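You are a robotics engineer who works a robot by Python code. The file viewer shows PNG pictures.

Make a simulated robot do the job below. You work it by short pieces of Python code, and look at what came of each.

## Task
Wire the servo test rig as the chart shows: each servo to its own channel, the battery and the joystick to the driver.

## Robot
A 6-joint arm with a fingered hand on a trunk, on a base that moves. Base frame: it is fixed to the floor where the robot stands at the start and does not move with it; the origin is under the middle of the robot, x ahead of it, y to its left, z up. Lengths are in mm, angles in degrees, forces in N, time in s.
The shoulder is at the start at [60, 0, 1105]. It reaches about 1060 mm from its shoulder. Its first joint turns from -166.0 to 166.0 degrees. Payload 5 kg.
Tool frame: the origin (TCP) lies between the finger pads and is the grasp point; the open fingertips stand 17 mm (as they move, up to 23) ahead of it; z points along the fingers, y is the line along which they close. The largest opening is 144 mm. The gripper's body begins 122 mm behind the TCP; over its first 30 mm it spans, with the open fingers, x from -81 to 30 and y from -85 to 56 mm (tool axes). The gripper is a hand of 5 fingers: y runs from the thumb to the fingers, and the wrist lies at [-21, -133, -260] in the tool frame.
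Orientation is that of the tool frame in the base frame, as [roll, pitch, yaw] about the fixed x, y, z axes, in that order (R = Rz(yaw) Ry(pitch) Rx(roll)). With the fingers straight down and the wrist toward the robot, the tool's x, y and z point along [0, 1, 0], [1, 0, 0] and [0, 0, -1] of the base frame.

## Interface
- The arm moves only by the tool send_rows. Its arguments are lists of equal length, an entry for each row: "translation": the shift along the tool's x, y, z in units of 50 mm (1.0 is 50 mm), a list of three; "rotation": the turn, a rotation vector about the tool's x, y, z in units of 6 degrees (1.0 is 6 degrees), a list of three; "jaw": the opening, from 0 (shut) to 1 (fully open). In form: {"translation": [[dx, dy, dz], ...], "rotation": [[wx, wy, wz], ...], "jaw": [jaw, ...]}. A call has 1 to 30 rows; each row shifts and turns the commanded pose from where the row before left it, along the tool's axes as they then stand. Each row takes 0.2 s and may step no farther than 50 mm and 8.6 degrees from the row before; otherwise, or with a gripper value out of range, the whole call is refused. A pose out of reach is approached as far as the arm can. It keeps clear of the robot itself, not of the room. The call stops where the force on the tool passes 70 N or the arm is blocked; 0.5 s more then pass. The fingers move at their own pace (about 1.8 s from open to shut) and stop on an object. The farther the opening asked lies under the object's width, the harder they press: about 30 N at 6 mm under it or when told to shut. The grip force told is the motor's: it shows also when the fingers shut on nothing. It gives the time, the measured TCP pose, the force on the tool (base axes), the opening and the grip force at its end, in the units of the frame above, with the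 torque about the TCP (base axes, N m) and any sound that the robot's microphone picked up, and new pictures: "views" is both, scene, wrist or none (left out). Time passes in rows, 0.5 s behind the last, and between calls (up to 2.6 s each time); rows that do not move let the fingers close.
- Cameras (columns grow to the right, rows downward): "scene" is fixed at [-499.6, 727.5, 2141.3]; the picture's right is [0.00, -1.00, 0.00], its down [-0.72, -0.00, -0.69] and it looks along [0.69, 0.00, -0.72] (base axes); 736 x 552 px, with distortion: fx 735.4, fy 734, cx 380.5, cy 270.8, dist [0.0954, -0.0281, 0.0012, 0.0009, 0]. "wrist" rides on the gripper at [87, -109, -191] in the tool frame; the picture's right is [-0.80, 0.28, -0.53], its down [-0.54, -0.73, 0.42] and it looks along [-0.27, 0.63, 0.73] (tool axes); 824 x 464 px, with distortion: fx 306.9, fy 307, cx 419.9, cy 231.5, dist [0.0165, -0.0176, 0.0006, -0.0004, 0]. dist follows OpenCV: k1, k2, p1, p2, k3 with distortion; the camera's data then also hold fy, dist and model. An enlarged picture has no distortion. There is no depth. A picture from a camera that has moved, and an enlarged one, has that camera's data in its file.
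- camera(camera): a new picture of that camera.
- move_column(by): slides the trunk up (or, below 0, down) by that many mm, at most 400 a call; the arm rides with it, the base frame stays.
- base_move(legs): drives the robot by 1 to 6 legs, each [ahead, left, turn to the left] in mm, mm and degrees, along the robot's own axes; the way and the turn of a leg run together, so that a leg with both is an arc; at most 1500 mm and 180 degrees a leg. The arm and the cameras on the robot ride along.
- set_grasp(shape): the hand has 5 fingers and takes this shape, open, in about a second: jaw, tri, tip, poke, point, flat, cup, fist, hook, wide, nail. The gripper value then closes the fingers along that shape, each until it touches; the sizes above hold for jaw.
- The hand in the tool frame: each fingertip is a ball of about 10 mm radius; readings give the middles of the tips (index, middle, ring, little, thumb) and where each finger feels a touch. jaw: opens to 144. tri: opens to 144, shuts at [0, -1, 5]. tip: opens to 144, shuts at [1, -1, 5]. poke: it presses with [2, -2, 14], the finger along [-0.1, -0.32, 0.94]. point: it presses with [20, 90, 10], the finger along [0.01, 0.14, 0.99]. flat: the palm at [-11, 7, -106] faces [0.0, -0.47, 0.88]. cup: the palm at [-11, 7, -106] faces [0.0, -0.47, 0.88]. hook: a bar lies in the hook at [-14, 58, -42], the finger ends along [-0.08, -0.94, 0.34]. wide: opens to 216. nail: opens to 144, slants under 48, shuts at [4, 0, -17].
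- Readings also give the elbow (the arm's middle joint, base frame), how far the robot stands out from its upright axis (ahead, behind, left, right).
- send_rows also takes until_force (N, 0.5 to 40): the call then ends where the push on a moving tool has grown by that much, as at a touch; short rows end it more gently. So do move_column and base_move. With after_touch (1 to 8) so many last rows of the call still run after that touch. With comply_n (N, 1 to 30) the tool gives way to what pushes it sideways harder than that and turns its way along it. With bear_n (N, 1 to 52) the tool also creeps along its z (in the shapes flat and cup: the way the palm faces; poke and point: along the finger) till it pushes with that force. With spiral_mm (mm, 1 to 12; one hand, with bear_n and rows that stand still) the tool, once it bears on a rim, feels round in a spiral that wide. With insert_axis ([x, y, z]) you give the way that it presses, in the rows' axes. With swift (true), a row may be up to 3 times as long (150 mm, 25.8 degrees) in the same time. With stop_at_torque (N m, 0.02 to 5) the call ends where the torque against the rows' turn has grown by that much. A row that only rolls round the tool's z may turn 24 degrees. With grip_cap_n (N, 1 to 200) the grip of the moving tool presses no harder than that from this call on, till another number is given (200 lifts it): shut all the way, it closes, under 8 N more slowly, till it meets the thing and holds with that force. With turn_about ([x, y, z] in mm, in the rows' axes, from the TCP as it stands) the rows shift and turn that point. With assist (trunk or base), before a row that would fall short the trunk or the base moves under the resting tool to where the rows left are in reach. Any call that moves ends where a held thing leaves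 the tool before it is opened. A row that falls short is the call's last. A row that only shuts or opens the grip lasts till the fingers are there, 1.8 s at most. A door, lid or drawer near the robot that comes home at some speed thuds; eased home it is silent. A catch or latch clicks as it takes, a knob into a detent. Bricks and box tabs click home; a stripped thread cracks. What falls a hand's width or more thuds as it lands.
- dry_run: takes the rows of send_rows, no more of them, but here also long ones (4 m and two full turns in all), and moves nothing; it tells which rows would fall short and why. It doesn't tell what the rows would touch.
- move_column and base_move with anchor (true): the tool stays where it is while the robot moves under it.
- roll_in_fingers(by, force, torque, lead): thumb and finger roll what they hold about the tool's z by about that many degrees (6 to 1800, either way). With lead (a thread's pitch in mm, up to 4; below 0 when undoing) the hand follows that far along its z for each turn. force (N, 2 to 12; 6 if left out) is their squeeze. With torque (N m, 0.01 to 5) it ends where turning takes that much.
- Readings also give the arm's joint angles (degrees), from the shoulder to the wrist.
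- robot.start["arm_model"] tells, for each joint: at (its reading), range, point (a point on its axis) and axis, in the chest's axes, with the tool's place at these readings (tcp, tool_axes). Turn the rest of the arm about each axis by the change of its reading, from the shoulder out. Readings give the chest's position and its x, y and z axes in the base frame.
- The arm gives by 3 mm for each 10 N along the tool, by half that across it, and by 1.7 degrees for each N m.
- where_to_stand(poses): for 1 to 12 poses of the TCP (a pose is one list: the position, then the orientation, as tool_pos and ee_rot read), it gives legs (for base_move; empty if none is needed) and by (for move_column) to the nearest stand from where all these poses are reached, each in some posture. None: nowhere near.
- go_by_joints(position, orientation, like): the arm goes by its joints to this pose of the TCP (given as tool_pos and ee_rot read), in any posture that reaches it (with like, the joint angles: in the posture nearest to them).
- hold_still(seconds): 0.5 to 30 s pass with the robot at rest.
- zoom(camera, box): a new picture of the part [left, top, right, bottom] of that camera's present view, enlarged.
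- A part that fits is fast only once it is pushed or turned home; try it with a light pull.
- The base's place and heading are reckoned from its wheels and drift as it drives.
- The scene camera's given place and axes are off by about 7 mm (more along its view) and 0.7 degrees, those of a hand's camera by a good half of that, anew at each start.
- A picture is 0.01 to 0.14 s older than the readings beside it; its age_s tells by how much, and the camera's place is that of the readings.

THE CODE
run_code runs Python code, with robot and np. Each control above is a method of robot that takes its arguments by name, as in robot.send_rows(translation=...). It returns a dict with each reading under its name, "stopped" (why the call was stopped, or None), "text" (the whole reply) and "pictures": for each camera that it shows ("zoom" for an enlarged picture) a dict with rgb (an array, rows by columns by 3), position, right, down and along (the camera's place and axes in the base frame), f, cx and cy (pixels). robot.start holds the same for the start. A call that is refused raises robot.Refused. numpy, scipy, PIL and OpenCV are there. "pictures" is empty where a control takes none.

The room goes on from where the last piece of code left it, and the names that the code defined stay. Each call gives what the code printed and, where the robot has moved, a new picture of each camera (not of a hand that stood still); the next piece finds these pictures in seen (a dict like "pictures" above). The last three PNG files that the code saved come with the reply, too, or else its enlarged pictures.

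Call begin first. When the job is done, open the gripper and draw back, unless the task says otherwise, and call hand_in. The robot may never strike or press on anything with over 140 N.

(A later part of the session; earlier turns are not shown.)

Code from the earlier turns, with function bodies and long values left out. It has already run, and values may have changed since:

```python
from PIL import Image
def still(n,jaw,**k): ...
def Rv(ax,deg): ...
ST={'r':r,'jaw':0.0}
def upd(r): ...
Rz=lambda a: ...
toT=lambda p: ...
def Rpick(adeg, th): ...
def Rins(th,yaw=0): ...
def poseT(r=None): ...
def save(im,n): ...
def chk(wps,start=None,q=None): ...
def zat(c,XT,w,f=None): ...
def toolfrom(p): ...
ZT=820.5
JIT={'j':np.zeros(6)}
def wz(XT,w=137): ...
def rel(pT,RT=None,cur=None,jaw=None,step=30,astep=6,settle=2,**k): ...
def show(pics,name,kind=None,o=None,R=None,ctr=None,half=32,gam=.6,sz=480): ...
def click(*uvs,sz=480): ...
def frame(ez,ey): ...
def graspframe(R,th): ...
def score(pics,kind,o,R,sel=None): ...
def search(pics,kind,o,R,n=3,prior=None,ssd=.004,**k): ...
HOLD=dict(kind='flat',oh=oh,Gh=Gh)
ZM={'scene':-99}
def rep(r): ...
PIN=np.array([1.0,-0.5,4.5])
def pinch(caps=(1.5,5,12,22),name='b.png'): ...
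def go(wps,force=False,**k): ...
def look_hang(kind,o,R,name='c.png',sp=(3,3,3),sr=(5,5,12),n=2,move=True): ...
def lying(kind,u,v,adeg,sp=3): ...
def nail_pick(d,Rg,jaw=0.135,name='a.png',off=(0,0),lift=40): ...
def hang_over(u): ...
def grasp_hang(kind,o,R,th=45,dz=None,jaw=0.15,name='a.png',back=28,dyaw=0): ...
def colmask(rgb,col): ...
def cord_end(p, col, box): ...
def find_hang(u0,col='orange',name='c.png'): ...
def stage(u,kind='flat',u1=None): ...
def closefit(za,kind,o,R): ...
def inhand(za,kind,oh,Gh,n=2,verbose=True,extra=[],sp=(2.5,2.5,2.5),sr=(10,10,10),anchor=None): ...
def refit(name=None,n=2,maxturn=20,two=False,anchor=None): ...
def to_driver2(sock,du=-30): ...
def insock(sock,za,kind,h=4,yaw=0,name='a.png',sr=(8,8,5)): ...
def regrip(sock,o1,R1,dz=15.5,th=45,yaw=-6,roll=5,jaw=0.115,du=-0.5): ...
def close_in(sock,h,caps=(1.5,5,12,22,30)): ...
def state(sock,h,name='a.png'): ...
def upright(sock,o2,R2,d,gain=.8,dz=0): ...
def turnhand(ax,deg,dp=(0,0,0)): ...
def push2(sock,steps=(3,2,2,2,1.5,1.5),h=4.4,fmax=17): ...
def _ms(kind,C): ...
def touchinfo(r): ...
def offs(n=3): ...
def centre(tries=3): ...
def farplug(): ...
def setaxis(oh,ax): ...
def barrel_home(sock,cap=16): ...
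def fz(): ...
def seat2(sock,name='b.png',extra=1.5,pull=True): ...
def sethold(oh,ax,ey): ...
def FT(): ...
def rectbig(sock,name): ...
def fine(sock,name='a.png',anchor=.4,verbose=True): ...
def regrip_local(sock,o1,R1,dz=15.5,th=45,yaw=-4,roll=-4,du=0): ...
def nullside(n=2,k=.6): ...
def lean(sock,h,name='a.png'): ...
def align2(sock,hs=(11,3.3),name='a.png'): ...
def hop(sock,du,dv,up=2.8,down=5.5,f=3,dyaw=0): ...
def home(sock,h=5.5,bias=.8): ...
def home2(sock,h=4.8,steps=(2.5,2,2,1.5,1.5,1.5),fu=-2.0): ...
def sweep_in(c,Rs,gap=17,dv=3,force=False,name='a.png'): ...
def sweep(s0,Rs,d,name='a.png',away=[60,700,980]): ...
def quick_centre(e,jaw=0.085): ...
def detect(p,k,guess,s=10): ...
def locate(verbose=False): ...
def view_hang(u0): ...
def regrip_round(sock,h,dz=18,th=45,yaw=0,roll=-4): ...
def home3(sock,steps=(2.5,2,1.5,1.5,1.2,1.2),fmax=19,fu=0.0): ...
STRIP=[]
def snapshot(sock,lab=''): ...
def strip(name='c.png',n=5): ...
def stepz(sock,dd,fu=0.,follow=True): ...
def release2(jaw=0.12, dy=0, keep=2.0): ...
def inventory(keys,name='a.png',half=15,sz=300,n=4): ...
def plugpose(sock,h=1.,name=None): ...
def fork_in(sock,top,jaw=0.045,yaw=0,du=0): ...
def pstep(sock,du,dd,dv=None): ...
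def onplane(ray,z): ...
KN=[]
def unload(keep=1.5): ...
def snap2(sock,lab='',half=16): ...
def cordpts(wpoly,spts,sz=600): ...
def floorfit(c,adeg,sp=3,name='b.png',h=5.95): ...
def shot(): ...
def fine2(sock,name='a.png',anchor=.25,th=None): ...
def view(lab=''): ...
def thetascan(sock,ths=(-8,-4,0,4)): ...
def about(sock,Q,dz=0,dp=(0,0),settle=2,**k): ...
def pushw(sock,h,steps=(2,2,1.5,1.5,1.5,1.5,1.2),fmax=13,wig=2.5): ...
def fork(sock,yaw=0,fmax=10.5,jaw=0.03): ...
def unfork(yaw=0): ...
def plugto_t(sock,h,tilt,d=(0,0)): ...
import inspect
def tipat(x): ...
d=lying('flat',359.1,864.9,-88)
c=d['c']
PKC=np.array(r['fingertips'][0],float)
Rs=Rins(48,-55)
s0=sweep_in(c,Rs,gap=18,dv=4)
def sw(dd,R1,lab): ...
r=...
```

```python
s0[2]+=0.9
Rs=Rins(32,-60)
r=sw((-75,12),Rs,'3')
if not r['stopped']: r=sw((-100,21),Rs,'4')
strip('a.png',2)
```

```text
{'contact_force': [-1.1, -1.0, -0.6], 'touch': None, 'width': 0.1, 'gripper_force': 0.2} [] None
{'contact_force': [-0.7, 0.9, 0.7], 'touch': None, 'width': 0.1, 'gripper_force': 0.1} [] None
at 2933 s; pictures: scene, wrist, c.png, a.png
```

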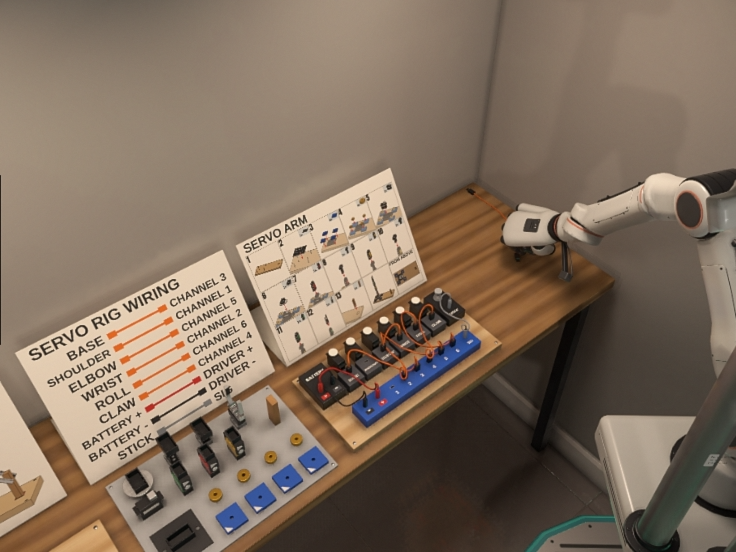

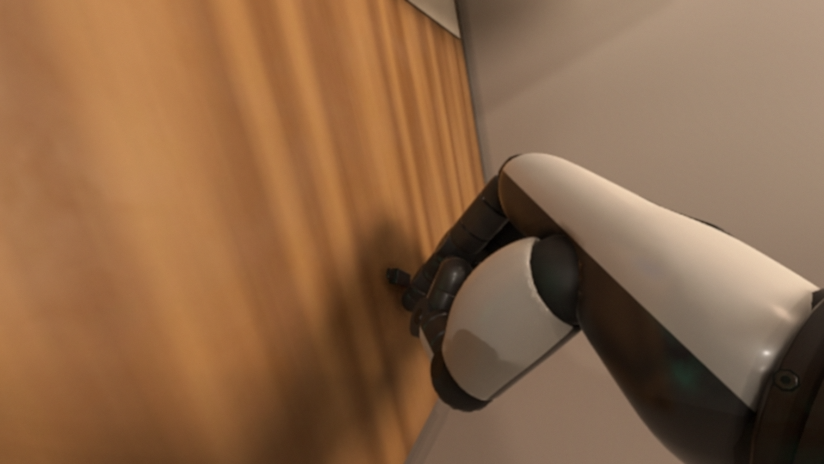

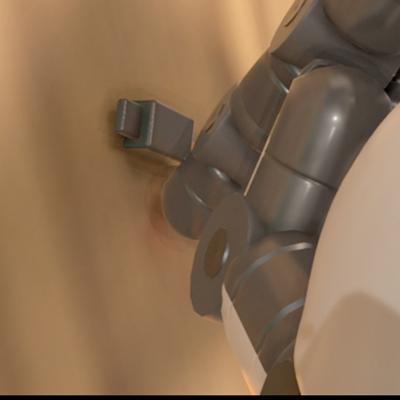

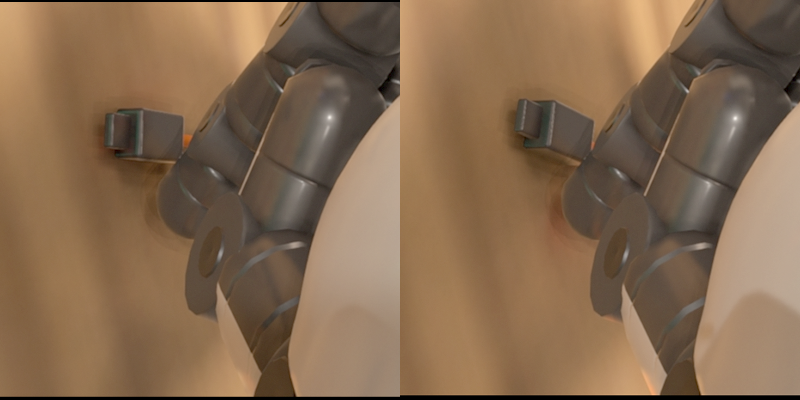

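```python
r=sw((-122,26),Rs,'5');strip('b.png',1)
p,R=poseT();rel(p+[5,0,35],R,cur=(p,R),step=7,settle=0)
go([((200,720,940),Rins(25,-35)),((160,680,930),Rins(20,-15))],step=20,astep=4)
cc=np.array([280,980,ZT]);show([zat('scene',cc,170)],'a.png',ctr=cc,half=190,sz=800)
```

```text
{'contact_force': [0.3, -0.4, 0.8], 'touch': None, 'width': 0.1, 'gripper_force': 0.1} [] None
at 2941 s; pictures: scene, wrist, c.png, b.png, a.png
```

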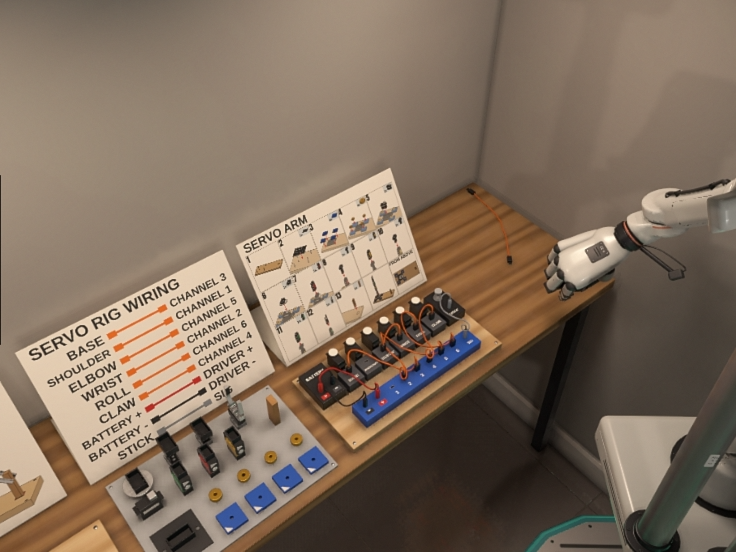

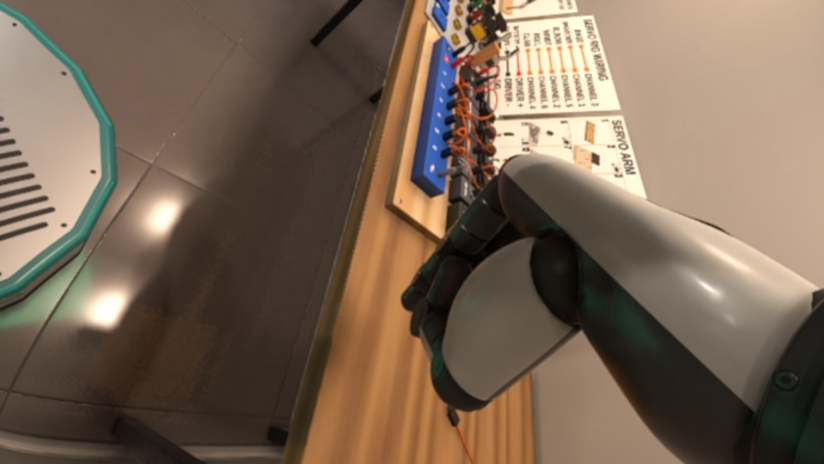

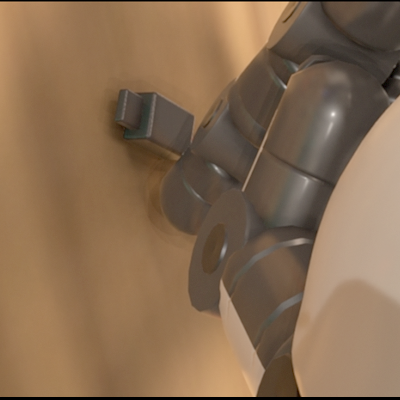

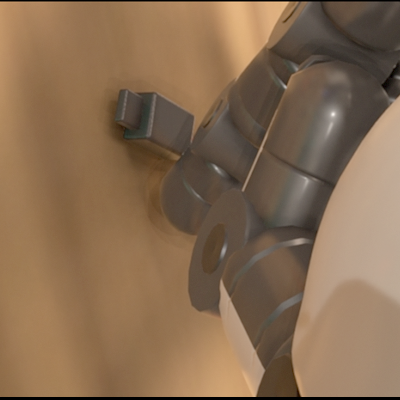

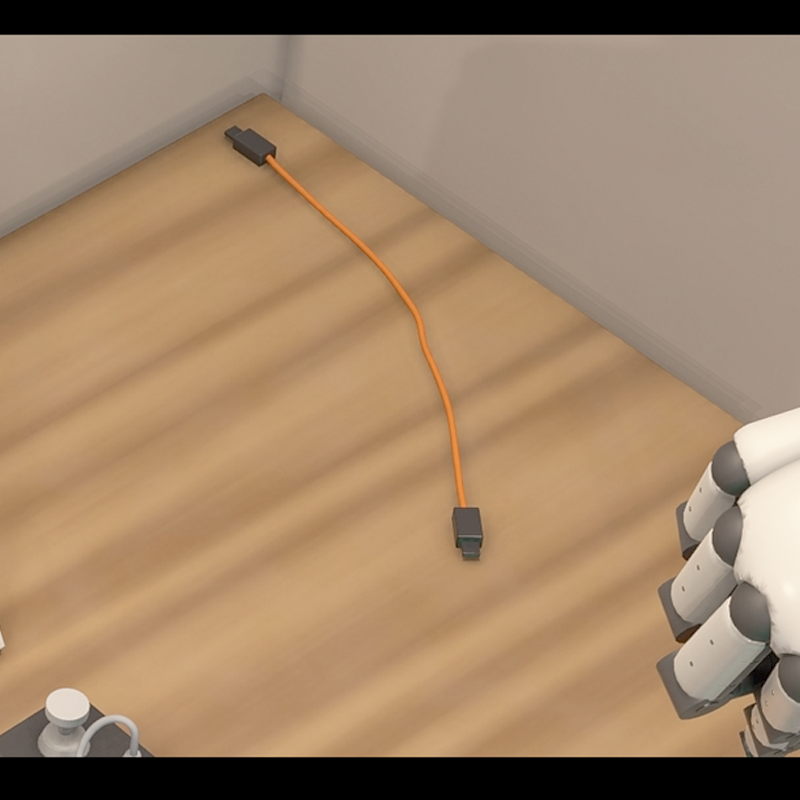

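```python
a0=onplane(click((466,520),sz=800),ZT+6);a1=onplane(click((471,552),sz=800),ZT+4);print(a0,a1)
ang=np.degrees(np.arctan2(*(a1-a0)[1::-1]));print(ang)
d=lying('flat',a0[0],a0[1],ang)
show([d['z']],'a.png','flat',d['o'],d['R'],half=25)
Rg=Rpick(d['a'],90);pg=np.r_[d['c'][:2],ZT+12.5]-Rg@np.array([2.5,-0.3,-17.0])
print(Rg.round(2));print(chk([((150,760,950),Rins(5,-20)),(pg+[0,0,55],Rg),(pg,Rg)]))
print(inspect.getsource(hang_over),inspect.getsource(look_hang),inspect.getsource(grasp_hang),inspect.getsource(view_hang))
```

```text
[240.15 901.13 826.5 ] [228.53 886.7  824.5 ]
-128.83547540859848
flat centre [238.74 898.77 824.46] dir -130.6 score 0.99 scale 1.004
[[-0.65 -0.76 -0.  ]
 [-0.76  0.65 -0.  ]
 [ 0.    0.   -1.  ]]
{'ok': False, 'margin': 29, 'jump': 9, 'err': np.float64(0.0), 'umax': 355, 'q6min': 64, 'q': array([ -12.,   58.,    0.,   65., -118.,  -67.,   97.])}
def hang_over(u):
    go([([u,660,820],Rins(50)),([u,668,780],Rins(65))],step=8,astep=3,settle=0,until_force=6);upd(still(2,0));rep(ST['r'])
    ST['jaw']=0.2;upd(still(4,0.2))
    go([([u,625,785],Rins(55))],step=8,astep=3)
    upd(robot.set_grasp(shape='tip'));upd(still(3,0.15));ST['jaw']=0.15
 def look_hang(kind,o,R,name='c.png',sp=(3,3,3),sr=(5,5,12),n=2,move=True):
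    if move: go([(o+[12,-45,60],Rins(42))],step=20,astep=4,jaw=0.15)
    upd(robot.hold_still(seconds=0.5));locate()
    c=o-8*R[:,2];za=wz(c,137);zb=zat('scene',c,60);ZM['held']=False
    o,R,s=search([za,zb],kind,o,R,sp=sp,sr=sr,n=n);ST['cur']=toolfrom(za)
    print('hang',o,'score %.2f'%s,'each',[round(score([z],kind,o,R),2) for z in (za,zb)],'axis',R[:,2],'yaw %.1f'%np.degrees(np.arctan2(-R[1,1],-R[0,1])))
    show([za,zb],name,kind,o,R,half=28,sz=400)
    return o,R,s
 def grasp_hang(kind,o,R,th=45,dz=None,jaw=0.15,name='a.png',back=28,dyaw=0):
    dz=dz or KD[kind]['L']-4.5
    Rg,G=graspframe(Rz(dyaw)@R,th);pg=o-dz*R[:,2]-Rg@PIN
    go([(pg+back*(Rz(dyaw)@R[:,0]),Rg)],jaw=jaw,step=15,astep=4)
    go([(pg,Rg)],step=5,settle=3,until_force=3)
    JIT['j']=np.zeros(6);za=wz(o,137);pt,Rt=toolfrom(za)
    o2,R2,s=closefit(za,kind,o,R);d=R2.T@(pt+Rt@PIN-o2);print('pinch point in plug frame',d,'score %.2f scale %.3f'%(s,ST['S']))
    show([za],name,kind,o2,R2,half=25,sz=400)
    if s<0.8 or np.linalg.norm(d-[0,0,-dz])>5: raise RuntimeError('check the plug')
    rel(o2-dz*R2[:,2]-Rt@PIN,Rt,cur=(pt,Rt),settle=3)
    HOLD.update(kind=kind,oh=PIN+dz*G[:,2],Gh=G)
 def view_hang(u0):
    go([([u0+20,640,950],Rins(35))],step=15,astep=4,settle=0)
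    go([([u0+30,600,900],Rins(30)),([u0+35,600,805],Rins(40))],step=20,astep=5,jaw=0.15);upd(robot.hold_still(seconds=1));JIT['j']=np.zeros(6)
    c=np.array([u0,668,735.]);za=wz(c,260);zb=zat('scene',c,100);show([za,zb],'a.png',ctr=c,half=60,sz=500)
at 2941 s; pictures: a.png
```

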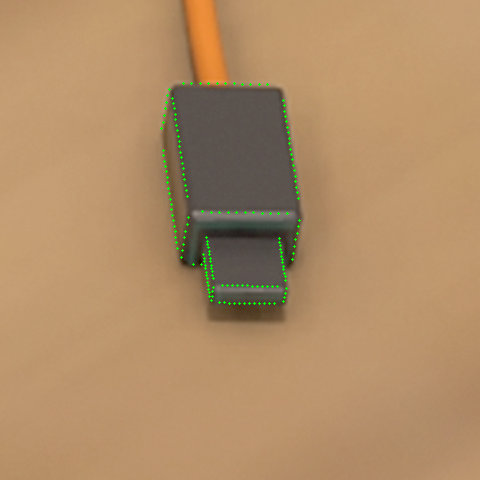

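```python
Rg=Rpick(-138.5,90);pg=np.r_[d['c'][:2],ZT+12.5]-Rg@np.array([2.5,-0.3,-17.0])
print(chk([((150,760,950),Rins(5,-20)),(pg+[0,0,55],Rg),(pg,Rg)]))
upd(robot.set_grasp(shape='nail'));ST['jaw']=0.15;upd(still(3,0.15))
go([((150,760,950),Rins(5,-20))],step=20,astep=4)
nail_pick(d,Rg,jaw=0.15)
```

```text
{'ok': True, 'margin': 29, 'jump': 9, 'err': np.float64(0.0), 'umax': 345, 'q6min': 59, 'q': array([ -12.,   54.,    0.,   71., -118.,  -59.,   98.])}
locate 1 [240.38 900.17 870.35] reading [240.49 900.59 870.4 ]
NOT MOVED {'ok': False, 'margin': 46, 'jump': 2, 'err': np.float64(0.0), 'umax': 345, 'q6min': 59, 'q': array([ -12.,   53.,    0.,   71., -118.,  -59.,   99.])} every row is in reach
fingertips at the last pose, as now bent (base frame): [[855.0, 386.0, 842.0], [867.0, 357.0, 893.0], [888.0, 348.0, 905.0], [904.0, 343.0, 914.0], [848.0, 343.0, 843.0]]
Traceback (most recent call last):
  File "code378", line 5, in <module>
    nail_pick(d,Rg,jaw=0.15)
    ~~~~~~~~~^^^^^^^^^^^^^^^
  File "code72", line 4, in nail_pick
    go([(pg+[0,0,10],Rg)],step=8,until_force=3);locate(True)
    ~~^^^^^^^^^^^^^^^^^^^^^^^^^^^^^^^^^^^^^^^^^
  File "code61", line 5, in go
    if not((c['ok'] and 'every row' in t) or force): print('NOT MOVED',c,t[:300]);raise RuntimeError('path check')
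                                                                                  ^^^^^^^^^^^^^^^^^^^^^^^^^^^^^^^^
RuntimeError: path check
at 2949 s; pictures: scene, wrist, 7061_zoom.png
```

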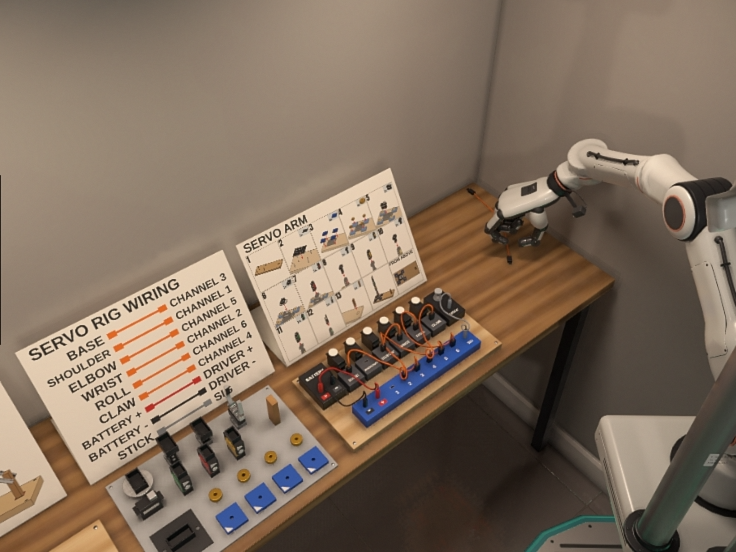

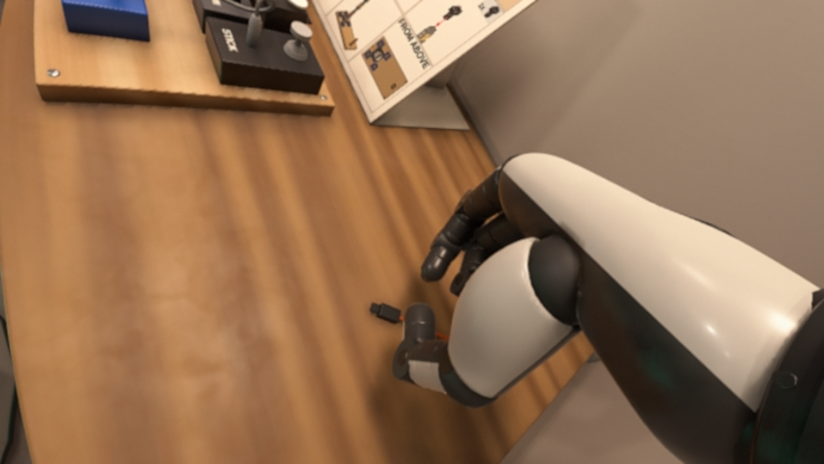

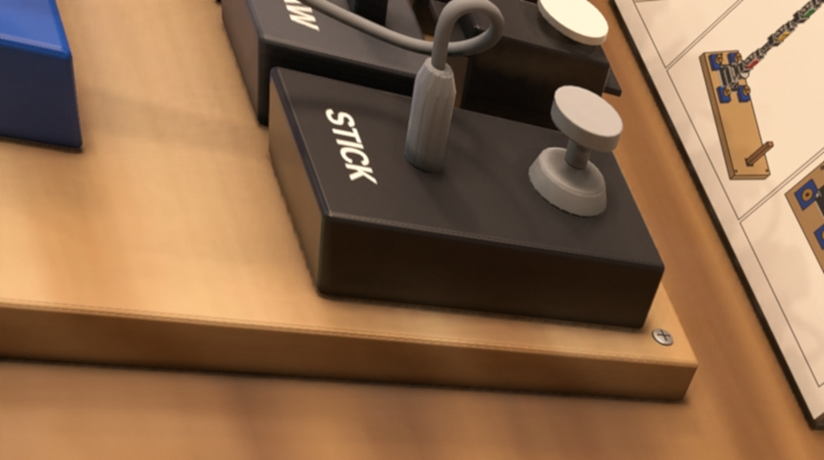

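```python
Rg=Rpick(-140.5,90)
_chk=chk
def chk(wps,start=None,q=None):
    c=_chk(wps,start,q);c['ok']=bool(c['margin']>1 and c['err']<1e-3 and c['jump']<25 and c['umax']<347);return c
nail_pick(d,Rg,jaw=0.15)
chk=_chk
```

```text
locate 1 [240.47 900.45 871.2 ] reading [240.84 900.71 870.6 ]
locate 0 [239.9  900.61 825.43] reading [239.54 900.83 825.1 ]
STOP stopped in row 9: the force on the tool changed by as much as was asked; the commanded pose now lies on the row's line, as far along as the tool got
{'contact_force': [-1.5, 0.4, 2.2], 'touch': [[9.5, 15.1, -5.0], None, None, None, None], 'width': 21.0, 'gripper_force': 0.1} [] stopped in row 9: the force on the tool changed by as much as was asked; the commanded pose now lies on the row's line, as far along as the tool got
locate 0 [241.36 900.81 814.29] reading [241.08 901.02 813.2 ]
{'contact_force': [-1.0, 0.3, 3.0], 'touch': [[3.5, 5.4, -9.3], None, None, None, [4.2, -6.6, -14.1]], 'width': 7.1, 'gripper_force': 5.2} [] None
{'contact_force': [-0.2, -0.8, 0.7], 'touch': [[3.0, 5.4, -11.3], None, None, None, [3.4, -6.8, -14.4]], 'width': 6.7, 'gripper_force': 4.9} [] None
at 2960 s; pictures: scene, wrist, a.png
```

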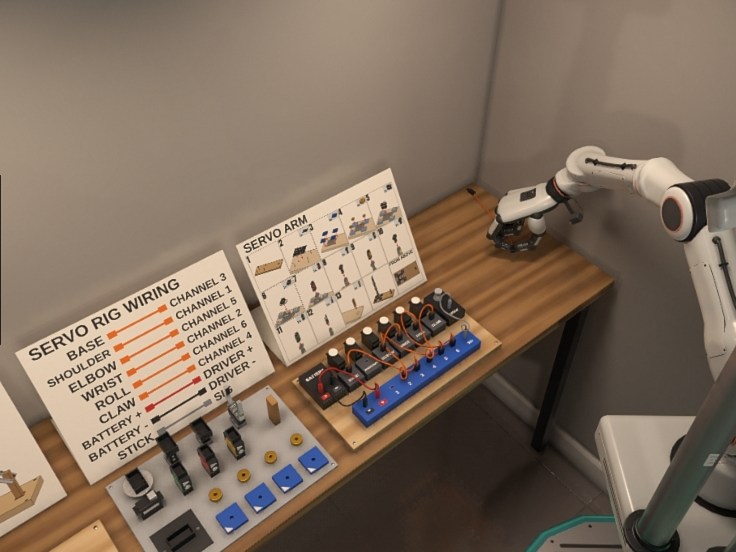

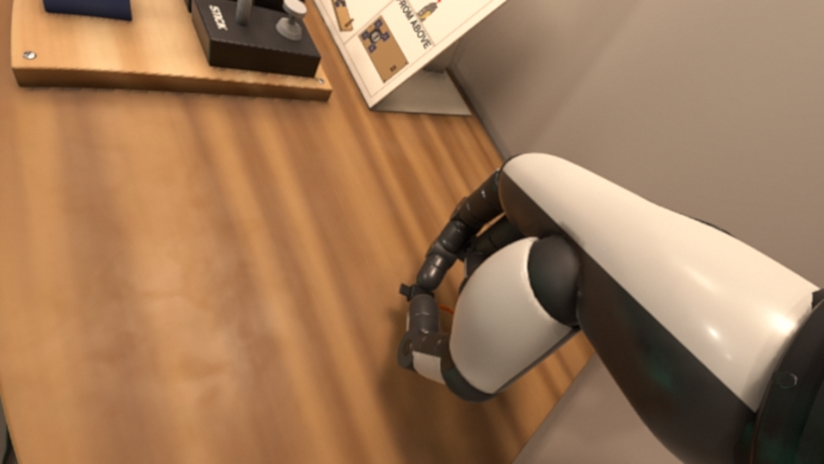

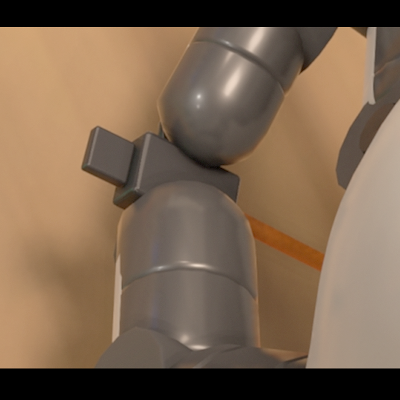

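```python
u=140
go([([u,740,865],Rins(15)),([u,665,865],Rins(33))],step=10,astep=3,settle=0);rep(ST['r'])
go([([u,660,820],Rins(50)),([u,668,780],Rins(65))],step=8,astep=3,settle=0,until_force=6);upd(still(2,0));rep(ST['r'])
cc=np.array([190,820,ZT]);JIT['j']=np.zeros(6)
show([zat('scene',cc,170),wz(np.array([u,675,795.]),260)],'a.png',ctr=np.array([160,740,ZT]),half=220,sz=600)
show([wz(np.array([u,675,795.]),200)],'b.png',ctr=np.array([u,675,795.]),half=50,sz=500)
```

```text
{'contact_force': [-0.7, -0.1, 0.4], 'touch': [[2.1, 4.6, -11.1], None, None, None, [2.9, -6.5, -11.6]], 'width': 5.1, 'gripper_force': 7.6} [] None
{'contact_force': [-0.1, -0.8, -0.4], 'touch': [[-0.9, 4.4, -8.6], None, None, None, [-1.7, -6.6, -6.9]], 'width': 4.5, 'gripper_force': 8.1} [] None
at 2972 s; pictures: scene, wrist, a.png, b.png
```

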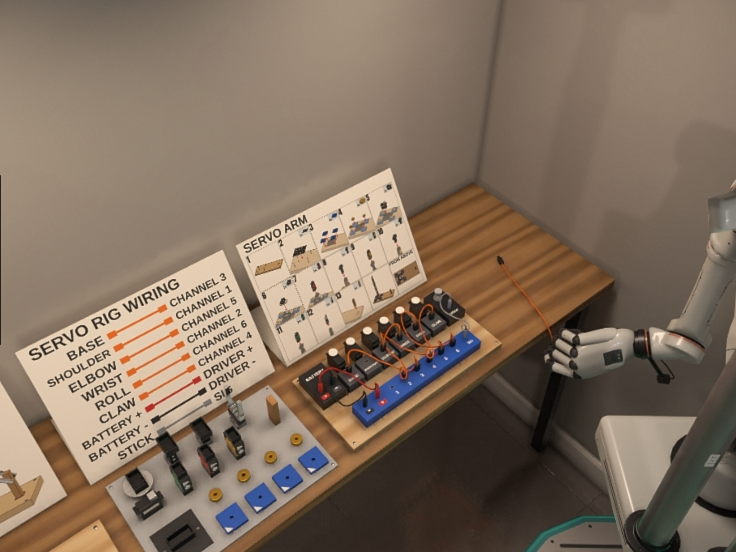

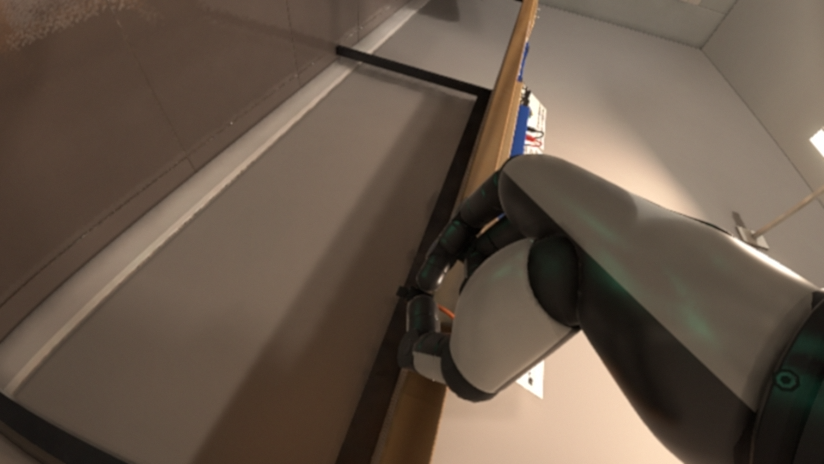

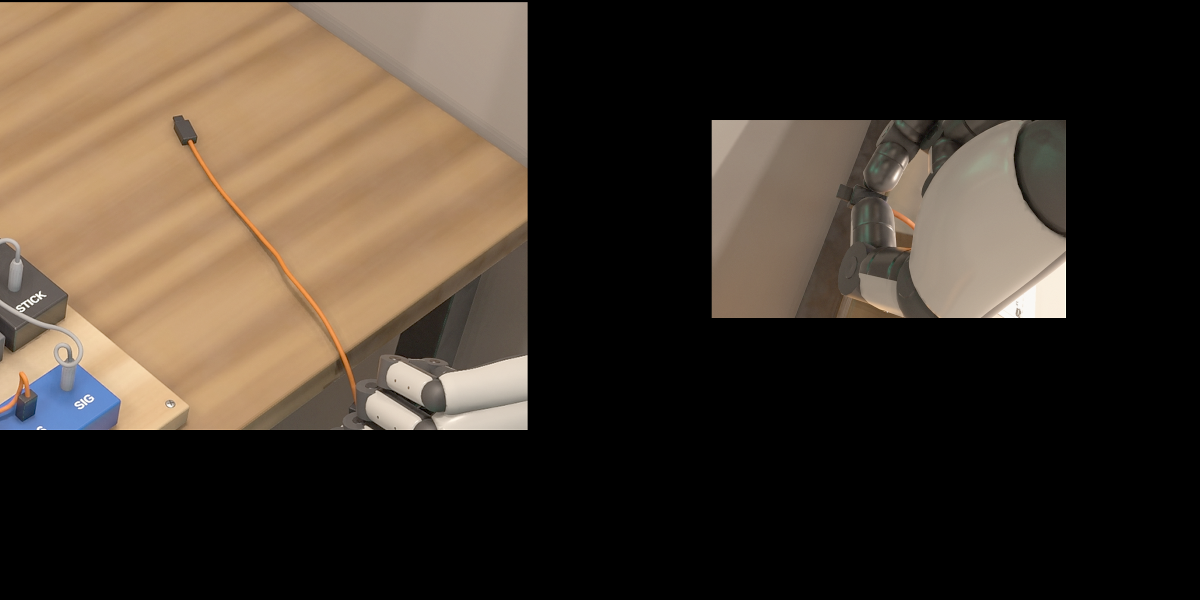

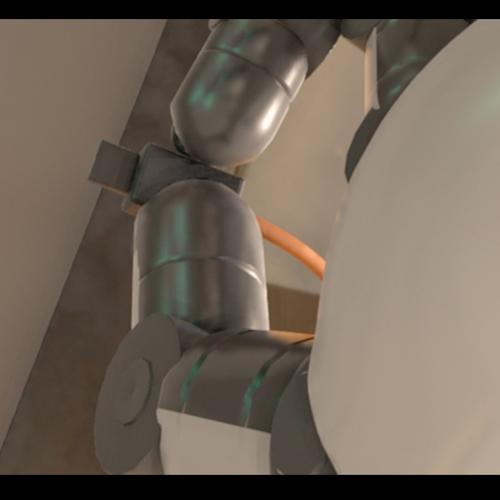

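```python
ST['jaw']=0.2;upd(still(4,0.2))
go([([u,625,785],Rins(55))],step=8,astep=3)
upd(robot.set_grasp(shape='tip'));upd(still(3,0.15));ST['jaw']=0.15
o,R,s=look_hang('flat',np.array([u,659,772.]),frame([0,0,-1],[-1,0,0]),sp=(6,5,5),sr=(8,8,30),n=3)
```

```text
hang [131.6  646.45 775.56] score 0.97 each [0.99, 0.95] axis [-0.22 -0.52 -0.82] yaw 37.5
at 2981 s; pictures: scene, wrist, c.png
```

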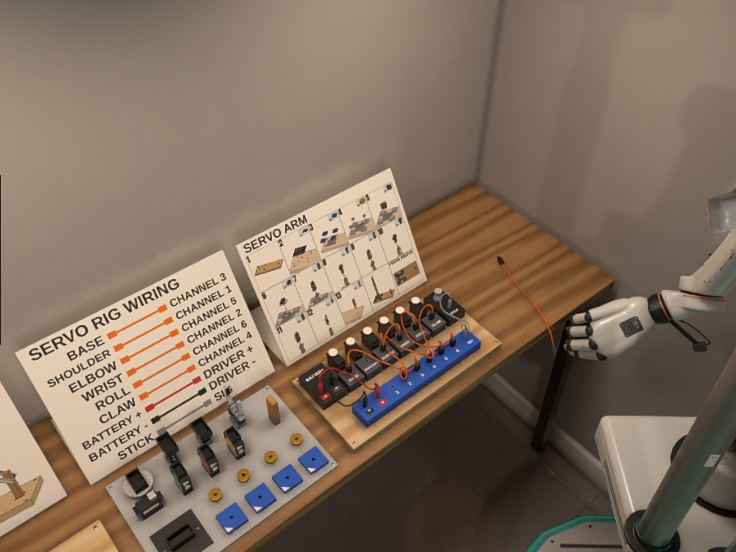

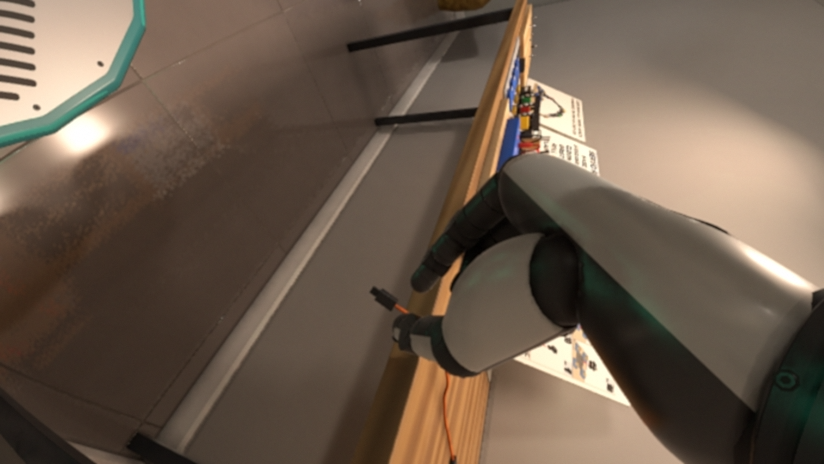

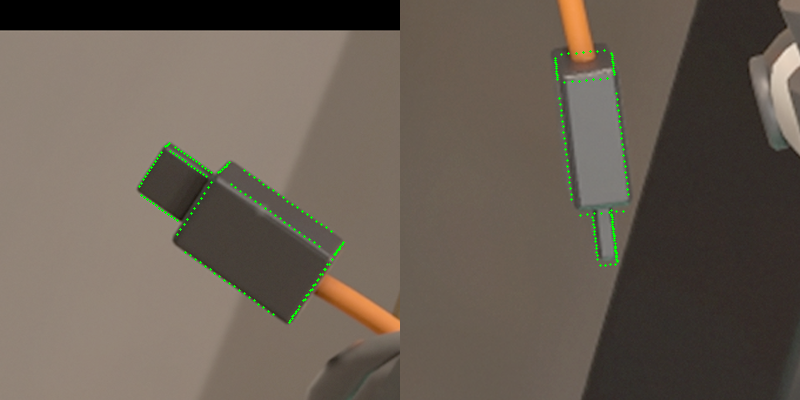

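```python
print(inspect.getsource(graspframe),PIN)
def gtest(o,R,th,dz=15.5,dyaw=0,back=28):
    Rg,G=graspframe(Rz(dyaw)@R,th);pg=o-dz*R[:,2]-Rg@PIN
    c=chk([(pg+back*(Rz(dyaw)@R[:,0]),Rg),(pg,Rg)])
    kn=np.array([pg+Rg@k for k in KN]);
    print(th,dyaw,c,'z axis',Rg[:,2].round(2),'knuckles v',kn[:,1].round(),'z',kn[:,2].round(),'cam',(pg+Rg@[87,-109,-191]).round(),'wrist',(pg+Rg@[-21,-133,-260]).round())
for th in (47,50):
    for dy in (0,-8): gtest(o,R,th,dyaw=dy)
```

```text
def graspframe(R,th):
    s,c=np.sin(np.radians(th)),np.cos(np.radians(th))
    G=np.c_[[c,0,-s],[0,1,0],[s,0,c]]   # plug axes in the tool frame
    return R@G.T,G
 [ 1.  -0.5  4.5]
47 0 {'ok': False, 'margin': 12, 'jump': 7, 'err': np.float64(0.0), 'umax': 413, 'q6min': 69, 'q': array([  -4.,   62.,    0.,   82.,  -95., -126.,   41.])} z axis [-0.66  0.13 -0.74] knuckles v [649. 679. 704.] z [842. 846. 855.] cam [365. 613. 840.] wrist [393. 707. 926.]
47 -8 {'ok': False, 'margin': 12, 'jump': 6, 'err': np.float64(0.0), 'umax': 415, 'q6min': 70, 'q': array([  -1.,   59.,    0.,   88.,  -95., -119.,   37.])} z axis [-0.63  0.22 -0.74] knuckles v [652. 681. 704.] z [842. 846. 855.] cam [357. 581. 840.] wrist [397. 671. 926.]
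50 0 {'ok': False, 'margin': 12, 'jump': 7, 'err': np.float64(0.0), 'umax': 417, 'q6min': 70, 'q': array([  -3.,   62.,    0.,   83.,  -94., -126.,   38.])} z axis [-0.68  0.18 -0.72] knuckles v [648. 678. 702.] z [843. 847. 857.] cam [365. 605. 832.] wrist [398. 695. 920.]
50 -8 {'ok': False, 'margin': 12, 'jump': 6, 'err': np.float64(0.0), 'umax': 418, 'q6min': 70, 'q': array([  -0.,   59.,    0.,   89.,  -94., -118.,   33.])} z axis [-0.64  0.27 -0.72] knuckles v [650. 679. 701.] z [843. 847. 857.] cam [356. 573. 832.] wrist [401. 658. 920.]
at 2981 s; pictures: none, as the robot has not moved
```

```python
from scipy.spatial.transform import Rotation as Rot
oH,RH=o.copy(),R.copy()
def edge_d(P):
    dv=np.maximum(688-P[:,1],0);dz=np.maximum(P[:,2]-ZT,0);return np.hypot(dv,dz)
TH=[np.array([5,-35,-5.]),np.array([5,-55,-35.]),np.array([5,-65,-75.])]
pc=oH-12*RH[:,2];best=[]
for th in (35,45,55,65,75):
  for yw in range(-10,41,5):
    for ro in range(-10,31,5):
        Rg=Rins(th,yw)@Rv([0,0,1],0);Rg=Rv(Rz(yw)@[0,1,0],ro)@Rg
        pg=pc-Rg@PIN;w=pg+Rg@[-21,-133,-260];cam_=pg+Rg@[87,-109,-191]
        dk=edge_d(np.array([pg+Rg@k for k in KN+TH])).min()
        y=RH.T@Rg[:,1];m=np.degrees(np.arctan2(y[0],y[1]));t=np.degrees(np.arcsin(y[2]))
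        if w[0]<328 and dk>17 and cam_[0]<350: best.append((np.hypot(m,.6*t),th,yw,ro,m,t,dk,w[0]))
best.sort()
for b in best[:8]:
    Rg=Rv(Rz(b[2])@[0,1,0],b[3])@Rins(b[1],b[2]);pg=pc-Rg@PIN
    print(np.round(b,1),chk([(pg-30*Rg[:,2],Rg),(pg,Rg)]), 'th in hand %.0f'%np.degrees(np.arccos(Rg[:,2]@RH[:,2])))
```

```text
[ 19.4  35.   40.    0.   -6.9  30.2  19.8 321.6] {'ok': True, 'margin': 11, 'jump': 4, 'err': np.float64(0.0), 'umax': 333, 'q6min': 68, 'q': array([  -5.,   41.,    0.,  108., -116.,  -84.,    1.])} th in hand 58
[ 21.2  35.   35.    0.  -12.4  28.6  22.6 319.4] {'ok': True, 'margin': 11, 'jump': 4, 'err': np.float64(0.0), 'umax': 329, 'q6min': 68, 'q': array([  -5.,   39.,    0.,  111., -114.,  -81.,    0.])} th in hand 60
[ 22.8  35.   40.   -5.   -8.8  35.   20.2 305.9] {'ok': True, 'margin': 10, 'jump': 4, 'err': np.float64(0.0), 'umax': 317, 'q6min': 67, 'q': array([  -6.,   37.,    0.,  113., -117.,  -77.,   -4.])} th in hand 61
[ 23.8  35.   30.    0.  -17.6  26.8  25.6 315.8] {'ok': True, 'margin': 11, 'jump': 4, 'err': np.float64(0.0), 'umax': 325, 'q6min': 68, 'q': array([  -4.,   38.,    0.,  114., -111.,  -77.,   -1.])} th in hand 62
[ 24.6  35.   35.   -5.  -14.4  33.3  23.  302.6] {'ok': True, 'margin': 11, 'jump': 4, 'err': np.float64(0.0), 'umax': 312, 'q6min': 67, 'q': array([  -5.,   36.,    0.,  115., -115.,  -74.,   -5.])} th in hand 62
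[ 24.6  45.   35.   -5.  -14.4  33.3  23.6 326.2] {'ok': True, 'margin': 11, 'jump': 3, 'err': np.float64(0.0), 'umax': 337, 'q6min': 68, 'q': array([  -1.,   39.,    0.,  116., -108.,  -78.,  -17.])} th in hand 70
[ 26.2  35.   40.  -10.  -10.9  39.7  20.7 289.6] {'ok': True, 'margin': 10, 'jump': 4, 'err': np.float64(0.0), 'umax': 303, 'q6min': 67, 'q': array([  -7.,   34.,    0.,  117., -118.,  -70.,  -10.])} th in hand 64
[ 26.2  45.   40.  -10.  -10.9  39.7  21.2 317.4] {'ok': True, 'margin': 10, 'jump': 3, 'err': np.float64(0.0), 'umax': 328, 'q6min': 67, 'q': array([  -2.,   37.,    0.,  117., -112.,  -75.,  -22.])} th in hand 71
at 2981 s; pictures: none, as the robot has not moved
```

```python
Rg=Rins(38,30);pc=oH-11*RH[:,2];pg=pc-Rg@PIN
b=-Rg[:,2].copy();b[2]=0;b/=np.linalg.norm(b)
print(chk([(pg+35*b+[0,0,10],Rg),(pg,Rg)]),edge_d(np.array([pg+Rg@k for k in KN+TH])).round())
go([(pg+35*b+[0,0,10],Rg)],jaw=0.17,step=15,astep=4)
go([(pg,Rg)],step=5,settle=3,until_force=3)
JIT['j']=np.zeros(6);za=wz(oH,137);pt,Rt=toolfrom(za)
o2,R2,s=closefit(za,'flat',oH,RH);dd=R2.T@(pt+Rt@PIN-o2);print('pinch point in plug frame',dd,'score %.2f'%s,ST['r']['fingertips'],ST['r'].get('touch'))
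show([za,zat('scene',pc,60)],'a.png','flat',o2,R2,half=30,sz=450)
```

```text
{'ok': True, 'margin': 11, 'jump': 4, 'err': np.float64(0.0), 'umax': 339, 'q6min': 68, 'q': array([  -3.,   39.,    0.,  115., -109.,  -78.,   -5.])} [56. 36. 44. 26. 32. 54.]
pinch point in plug frame [ -2.66  -1.25 -10.11] score 0.99 [[0.4, 21.3, 5.9], [-12.5, -4.6, -65.4], [-34.8, -10.0, -77.4], [-51.5, -10.8, -87.3], [0.7, -24.2, 4.3]] None
at 2986 s; pictures: scene, wrist, a.png
```

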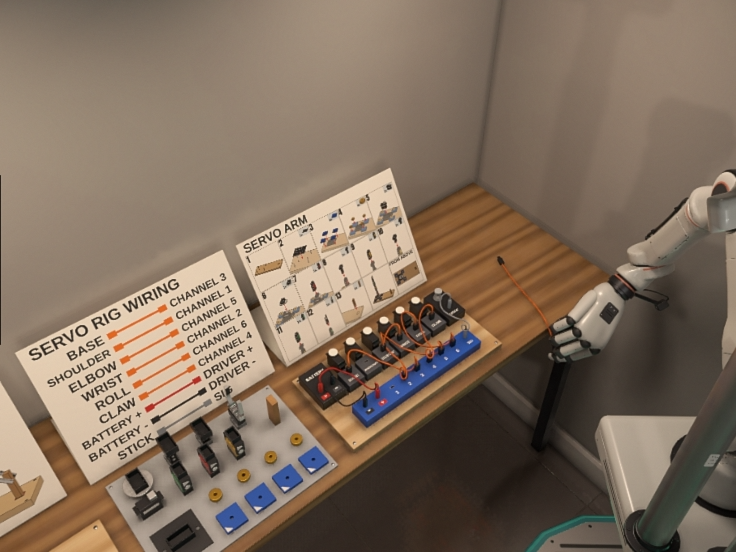

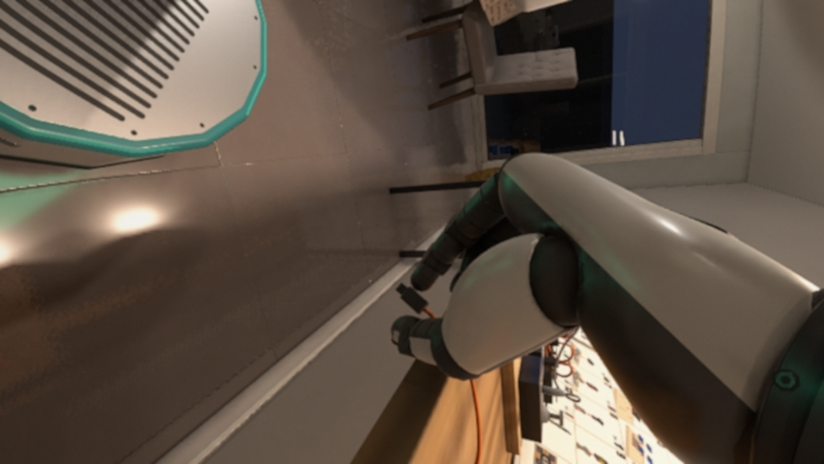

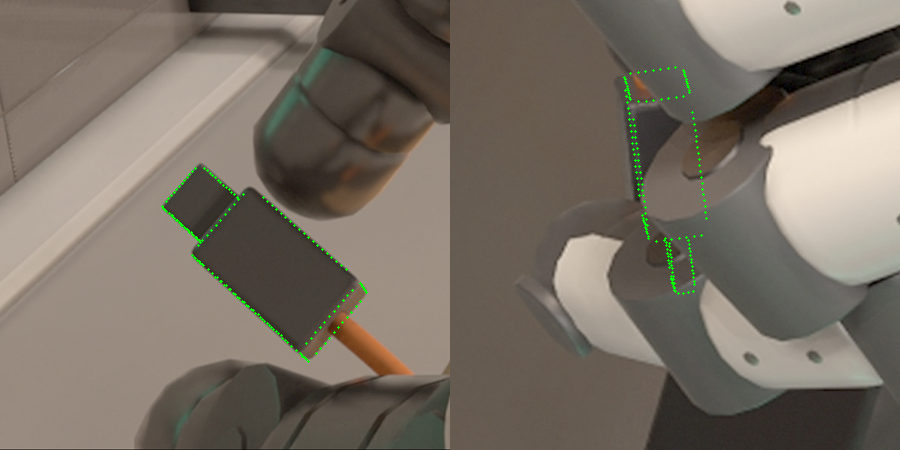

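```python
rel(pt+R2@[1.5,1.2,-0.6],Rt,cur=(pt,Rt),settle=3)
p,Rr=ST['cur'];HOLD.update(kind='flat',oh=Rr.T@(o2-p)+Rr.T@R2@[-1.1,0,0],Gh=Rr.T@R2)
pinch(caps=(1.5,4))
print(HOLD,ST['r']['fingertips'][0],ST['r']['fingertips'][4])
```

```text
1.5 6.1 1.0 [[1.9, 6.3, 6.5], None, None, None, [-0.6, -5.2, 3.6]]
4 2.7 3.4 [[1.8, 7.6, 5.8], None, None, None, [-0.1, -3.8, 4.9]]
score 0.92 scale 1.001 shoulder [14.41 -1.5   9.12] axis [0.85 0.09 0.52] theta 58.8 ey [ 0.22  0.84 -0.5 ] pinch in plug [ -4.82   1.23 -13.45]
{'kind': 'flat', 'oh': array([14.41, -1.5 ,  9.12]), 'Gh': array([[ 0.48,  0.22,  0.85],
       [-0.53,  0.84,  0.09],
       [-0.7 , -0.5 ,  0.52]]), 'yaw': 0} [1.7, 12.2, 6.3] [0.2, -13.2, 5.5]
at 2990 s; pictures: scene, wrist, b.png
```

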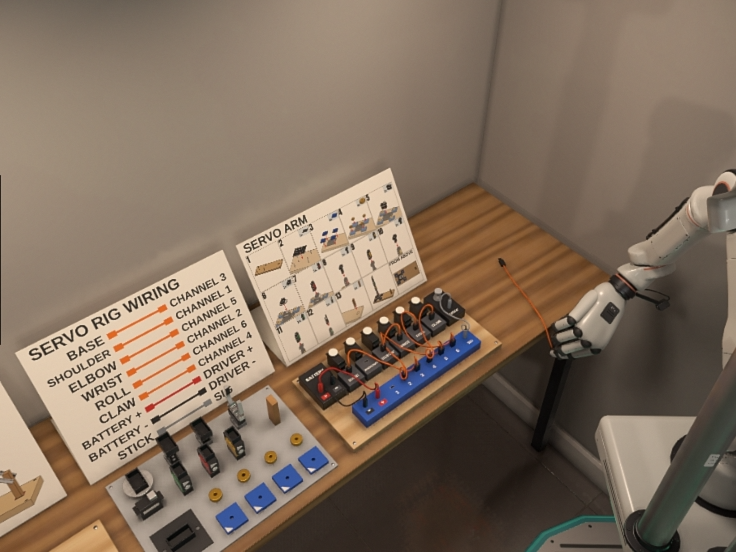

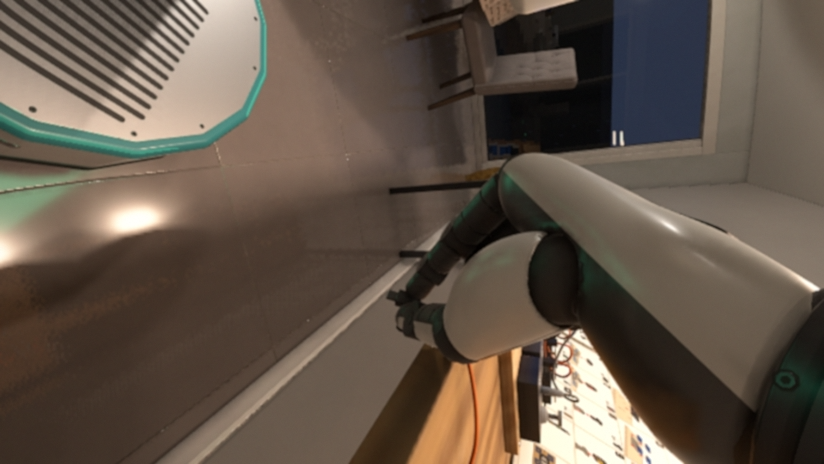

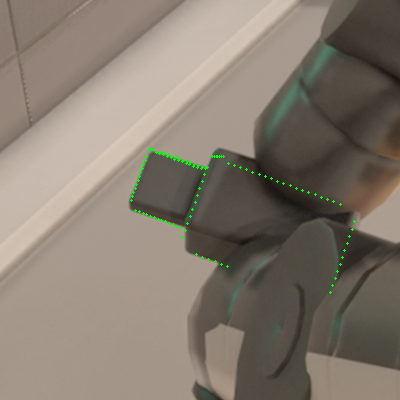

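```python
p,Rr=poseT();JIT['j']=np.zeros(6);za=wz(p+Rr@HOLD['oh'],137);zb=zat('scene',p+Rr@HOLD['oh'],60)
res=[]
for rot in (0,-20,-40,-60):
    oh,Gh,o3,R3=inhand(za,'flat',HOLD['oh']*[1,0,1]-HOLD['Gh'][:,0]*2,HOLD['Gh']@Rz(rot),sp=(2,2,2),sr=(5,5,8));res.append((oh,Gh,o3,R3))
ZM['held']=True;ims=[]
for q in res:
    show([za,zb],'c.png','flat',q[2],q[3],half=22,sz=300);ims.append(np.array(Image.open('c.png')))
ZM['held']=False
save(np.vstack([np.hstack(ims[:2]),np.hstack(ims[2:])]),'a.png')
```

```text
score 0.89 scale 0.999 shoulder [13.38 -1.43 10.24] axis [0.89 0.01 0.45] theta 63.1 ey [ 0.23  0.85 -0.47] pinch in plug [ -2.09   1.7  -13.48]
score 0.88 scale 0.999 shoulder [13.49 -1.6   9.89] axis [0.89 0.01 0.45] theta 63.1 ey [ 0.23  0.85 -0.47] pinch in plug [ -2.46   1.62 -13.43]
score 0.92 scale 1.000 shoulder [13.29 -1.18 10.69] axis [0.82 0.07 0.56] theta 55.6 ey [ 0.25  0.84 -0.48] pinch in plug [ -3.54   1.42 -13.27]
score 0.84 scale 0.999 shoulder [12.75 -0.31 12.4 ] axis [0.8  0.08 0.59] theta 53.5 ey [ 0.48  0.51 -0.71] pinch in plug [ -2.51   0.31 -13.81]
at 2993 s; pictures: c.png, a.png
```

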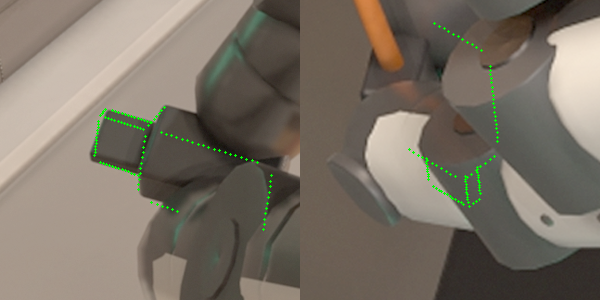

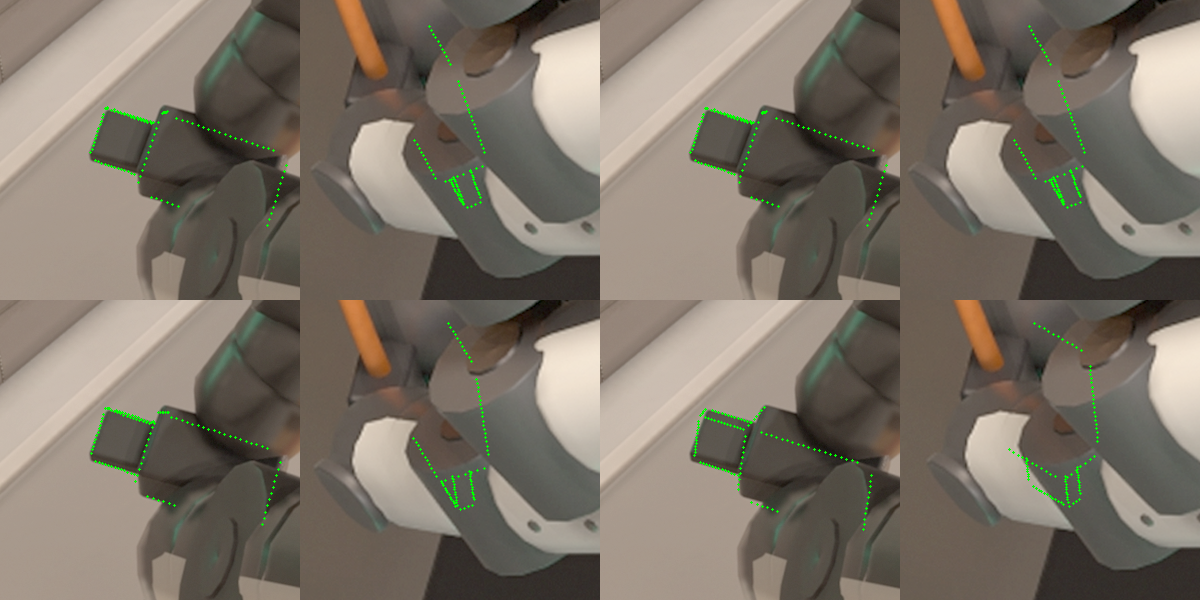

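```python
pt,Rt=toolfrom(za);o0,R0=res[2][2],res[2][3];dv=o0-toT(za['position']);dv/=np.linalg.norm(dv)
ZM['held']=True;out=[]
for dep in (4,8,12):
    for rot in (20,40,60):
        o3,R3,s=search([za,zb],'flat',o0+dep*dv,R0@Rz(rot),n=1,sp=(2,2,2),sr=(6,6,8),ssd=.004)
        out.append((s,o3,R3));print(dep,rot,'%.2f'%s,[round(score([z],'flat',o3,R3),2) for z in (za,zb)],'pinch',R3.T@(pt+Rt@PIN-o3),'hand y in plug',R3.T@Rt[:,1])
s,o3,R3=max(out,key=lambda x:x[0]);show([za,zb],'a.png','flat',o3,R3,half=22,sz=500);ZM['held']=False
show([za,zb],'b.png',ctr=o3-8*R3[:,2],half=22,sz=500)
```

```text
4 20 0.80 [0.89, 0.71] pinch [  3.74   1.15 -14.03] hand y in plug [-0.51  0.86 -0.  ]
4 40 0.79 [0.92, 0.66] pinch [  4.19   0.87 -14.63] hand y in plug [-0.38  0.93  0.04]
4 60 0.78 [0.91, 0.64] pinch [  5.29  -1.39 -15.17] hand y in plug [0.01 1.   0.07]
8 20 0.79 [0.89, 0.69] pinch [  3.76   1.   -13.98] hand y in plug [-0.43  0.9  -0.  ]
8 40 0.79 [0.92, 0.67] pinch [  4.14   0.85 -14.61] hand y in plug [-0.37  0.93  0.05]
8 60 0.73 [0.72, 0.75] pinch [  5.48  -8.41 -14.44] hand y in plug [ 0.6   0.79 -0.05]
12 20 0.84 [0.89, 0.78] pinch [  7.79   0.54 -15.98] hand y in plug [-0.37  0.93  0.07]
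12 40 0.78 [0.83, 0.74] pinch [  9.15  -8.07 -13.4 ] hand y in plug [ 0.4   0.92 -0.07]
12 60 0.73 [0.72, 0.75] pinch [  5.48  -8.4  -14.43] hand y in plug [ 0.6   0.8  -0.05]
at 2993 s; pictures: a.png, b.png
```

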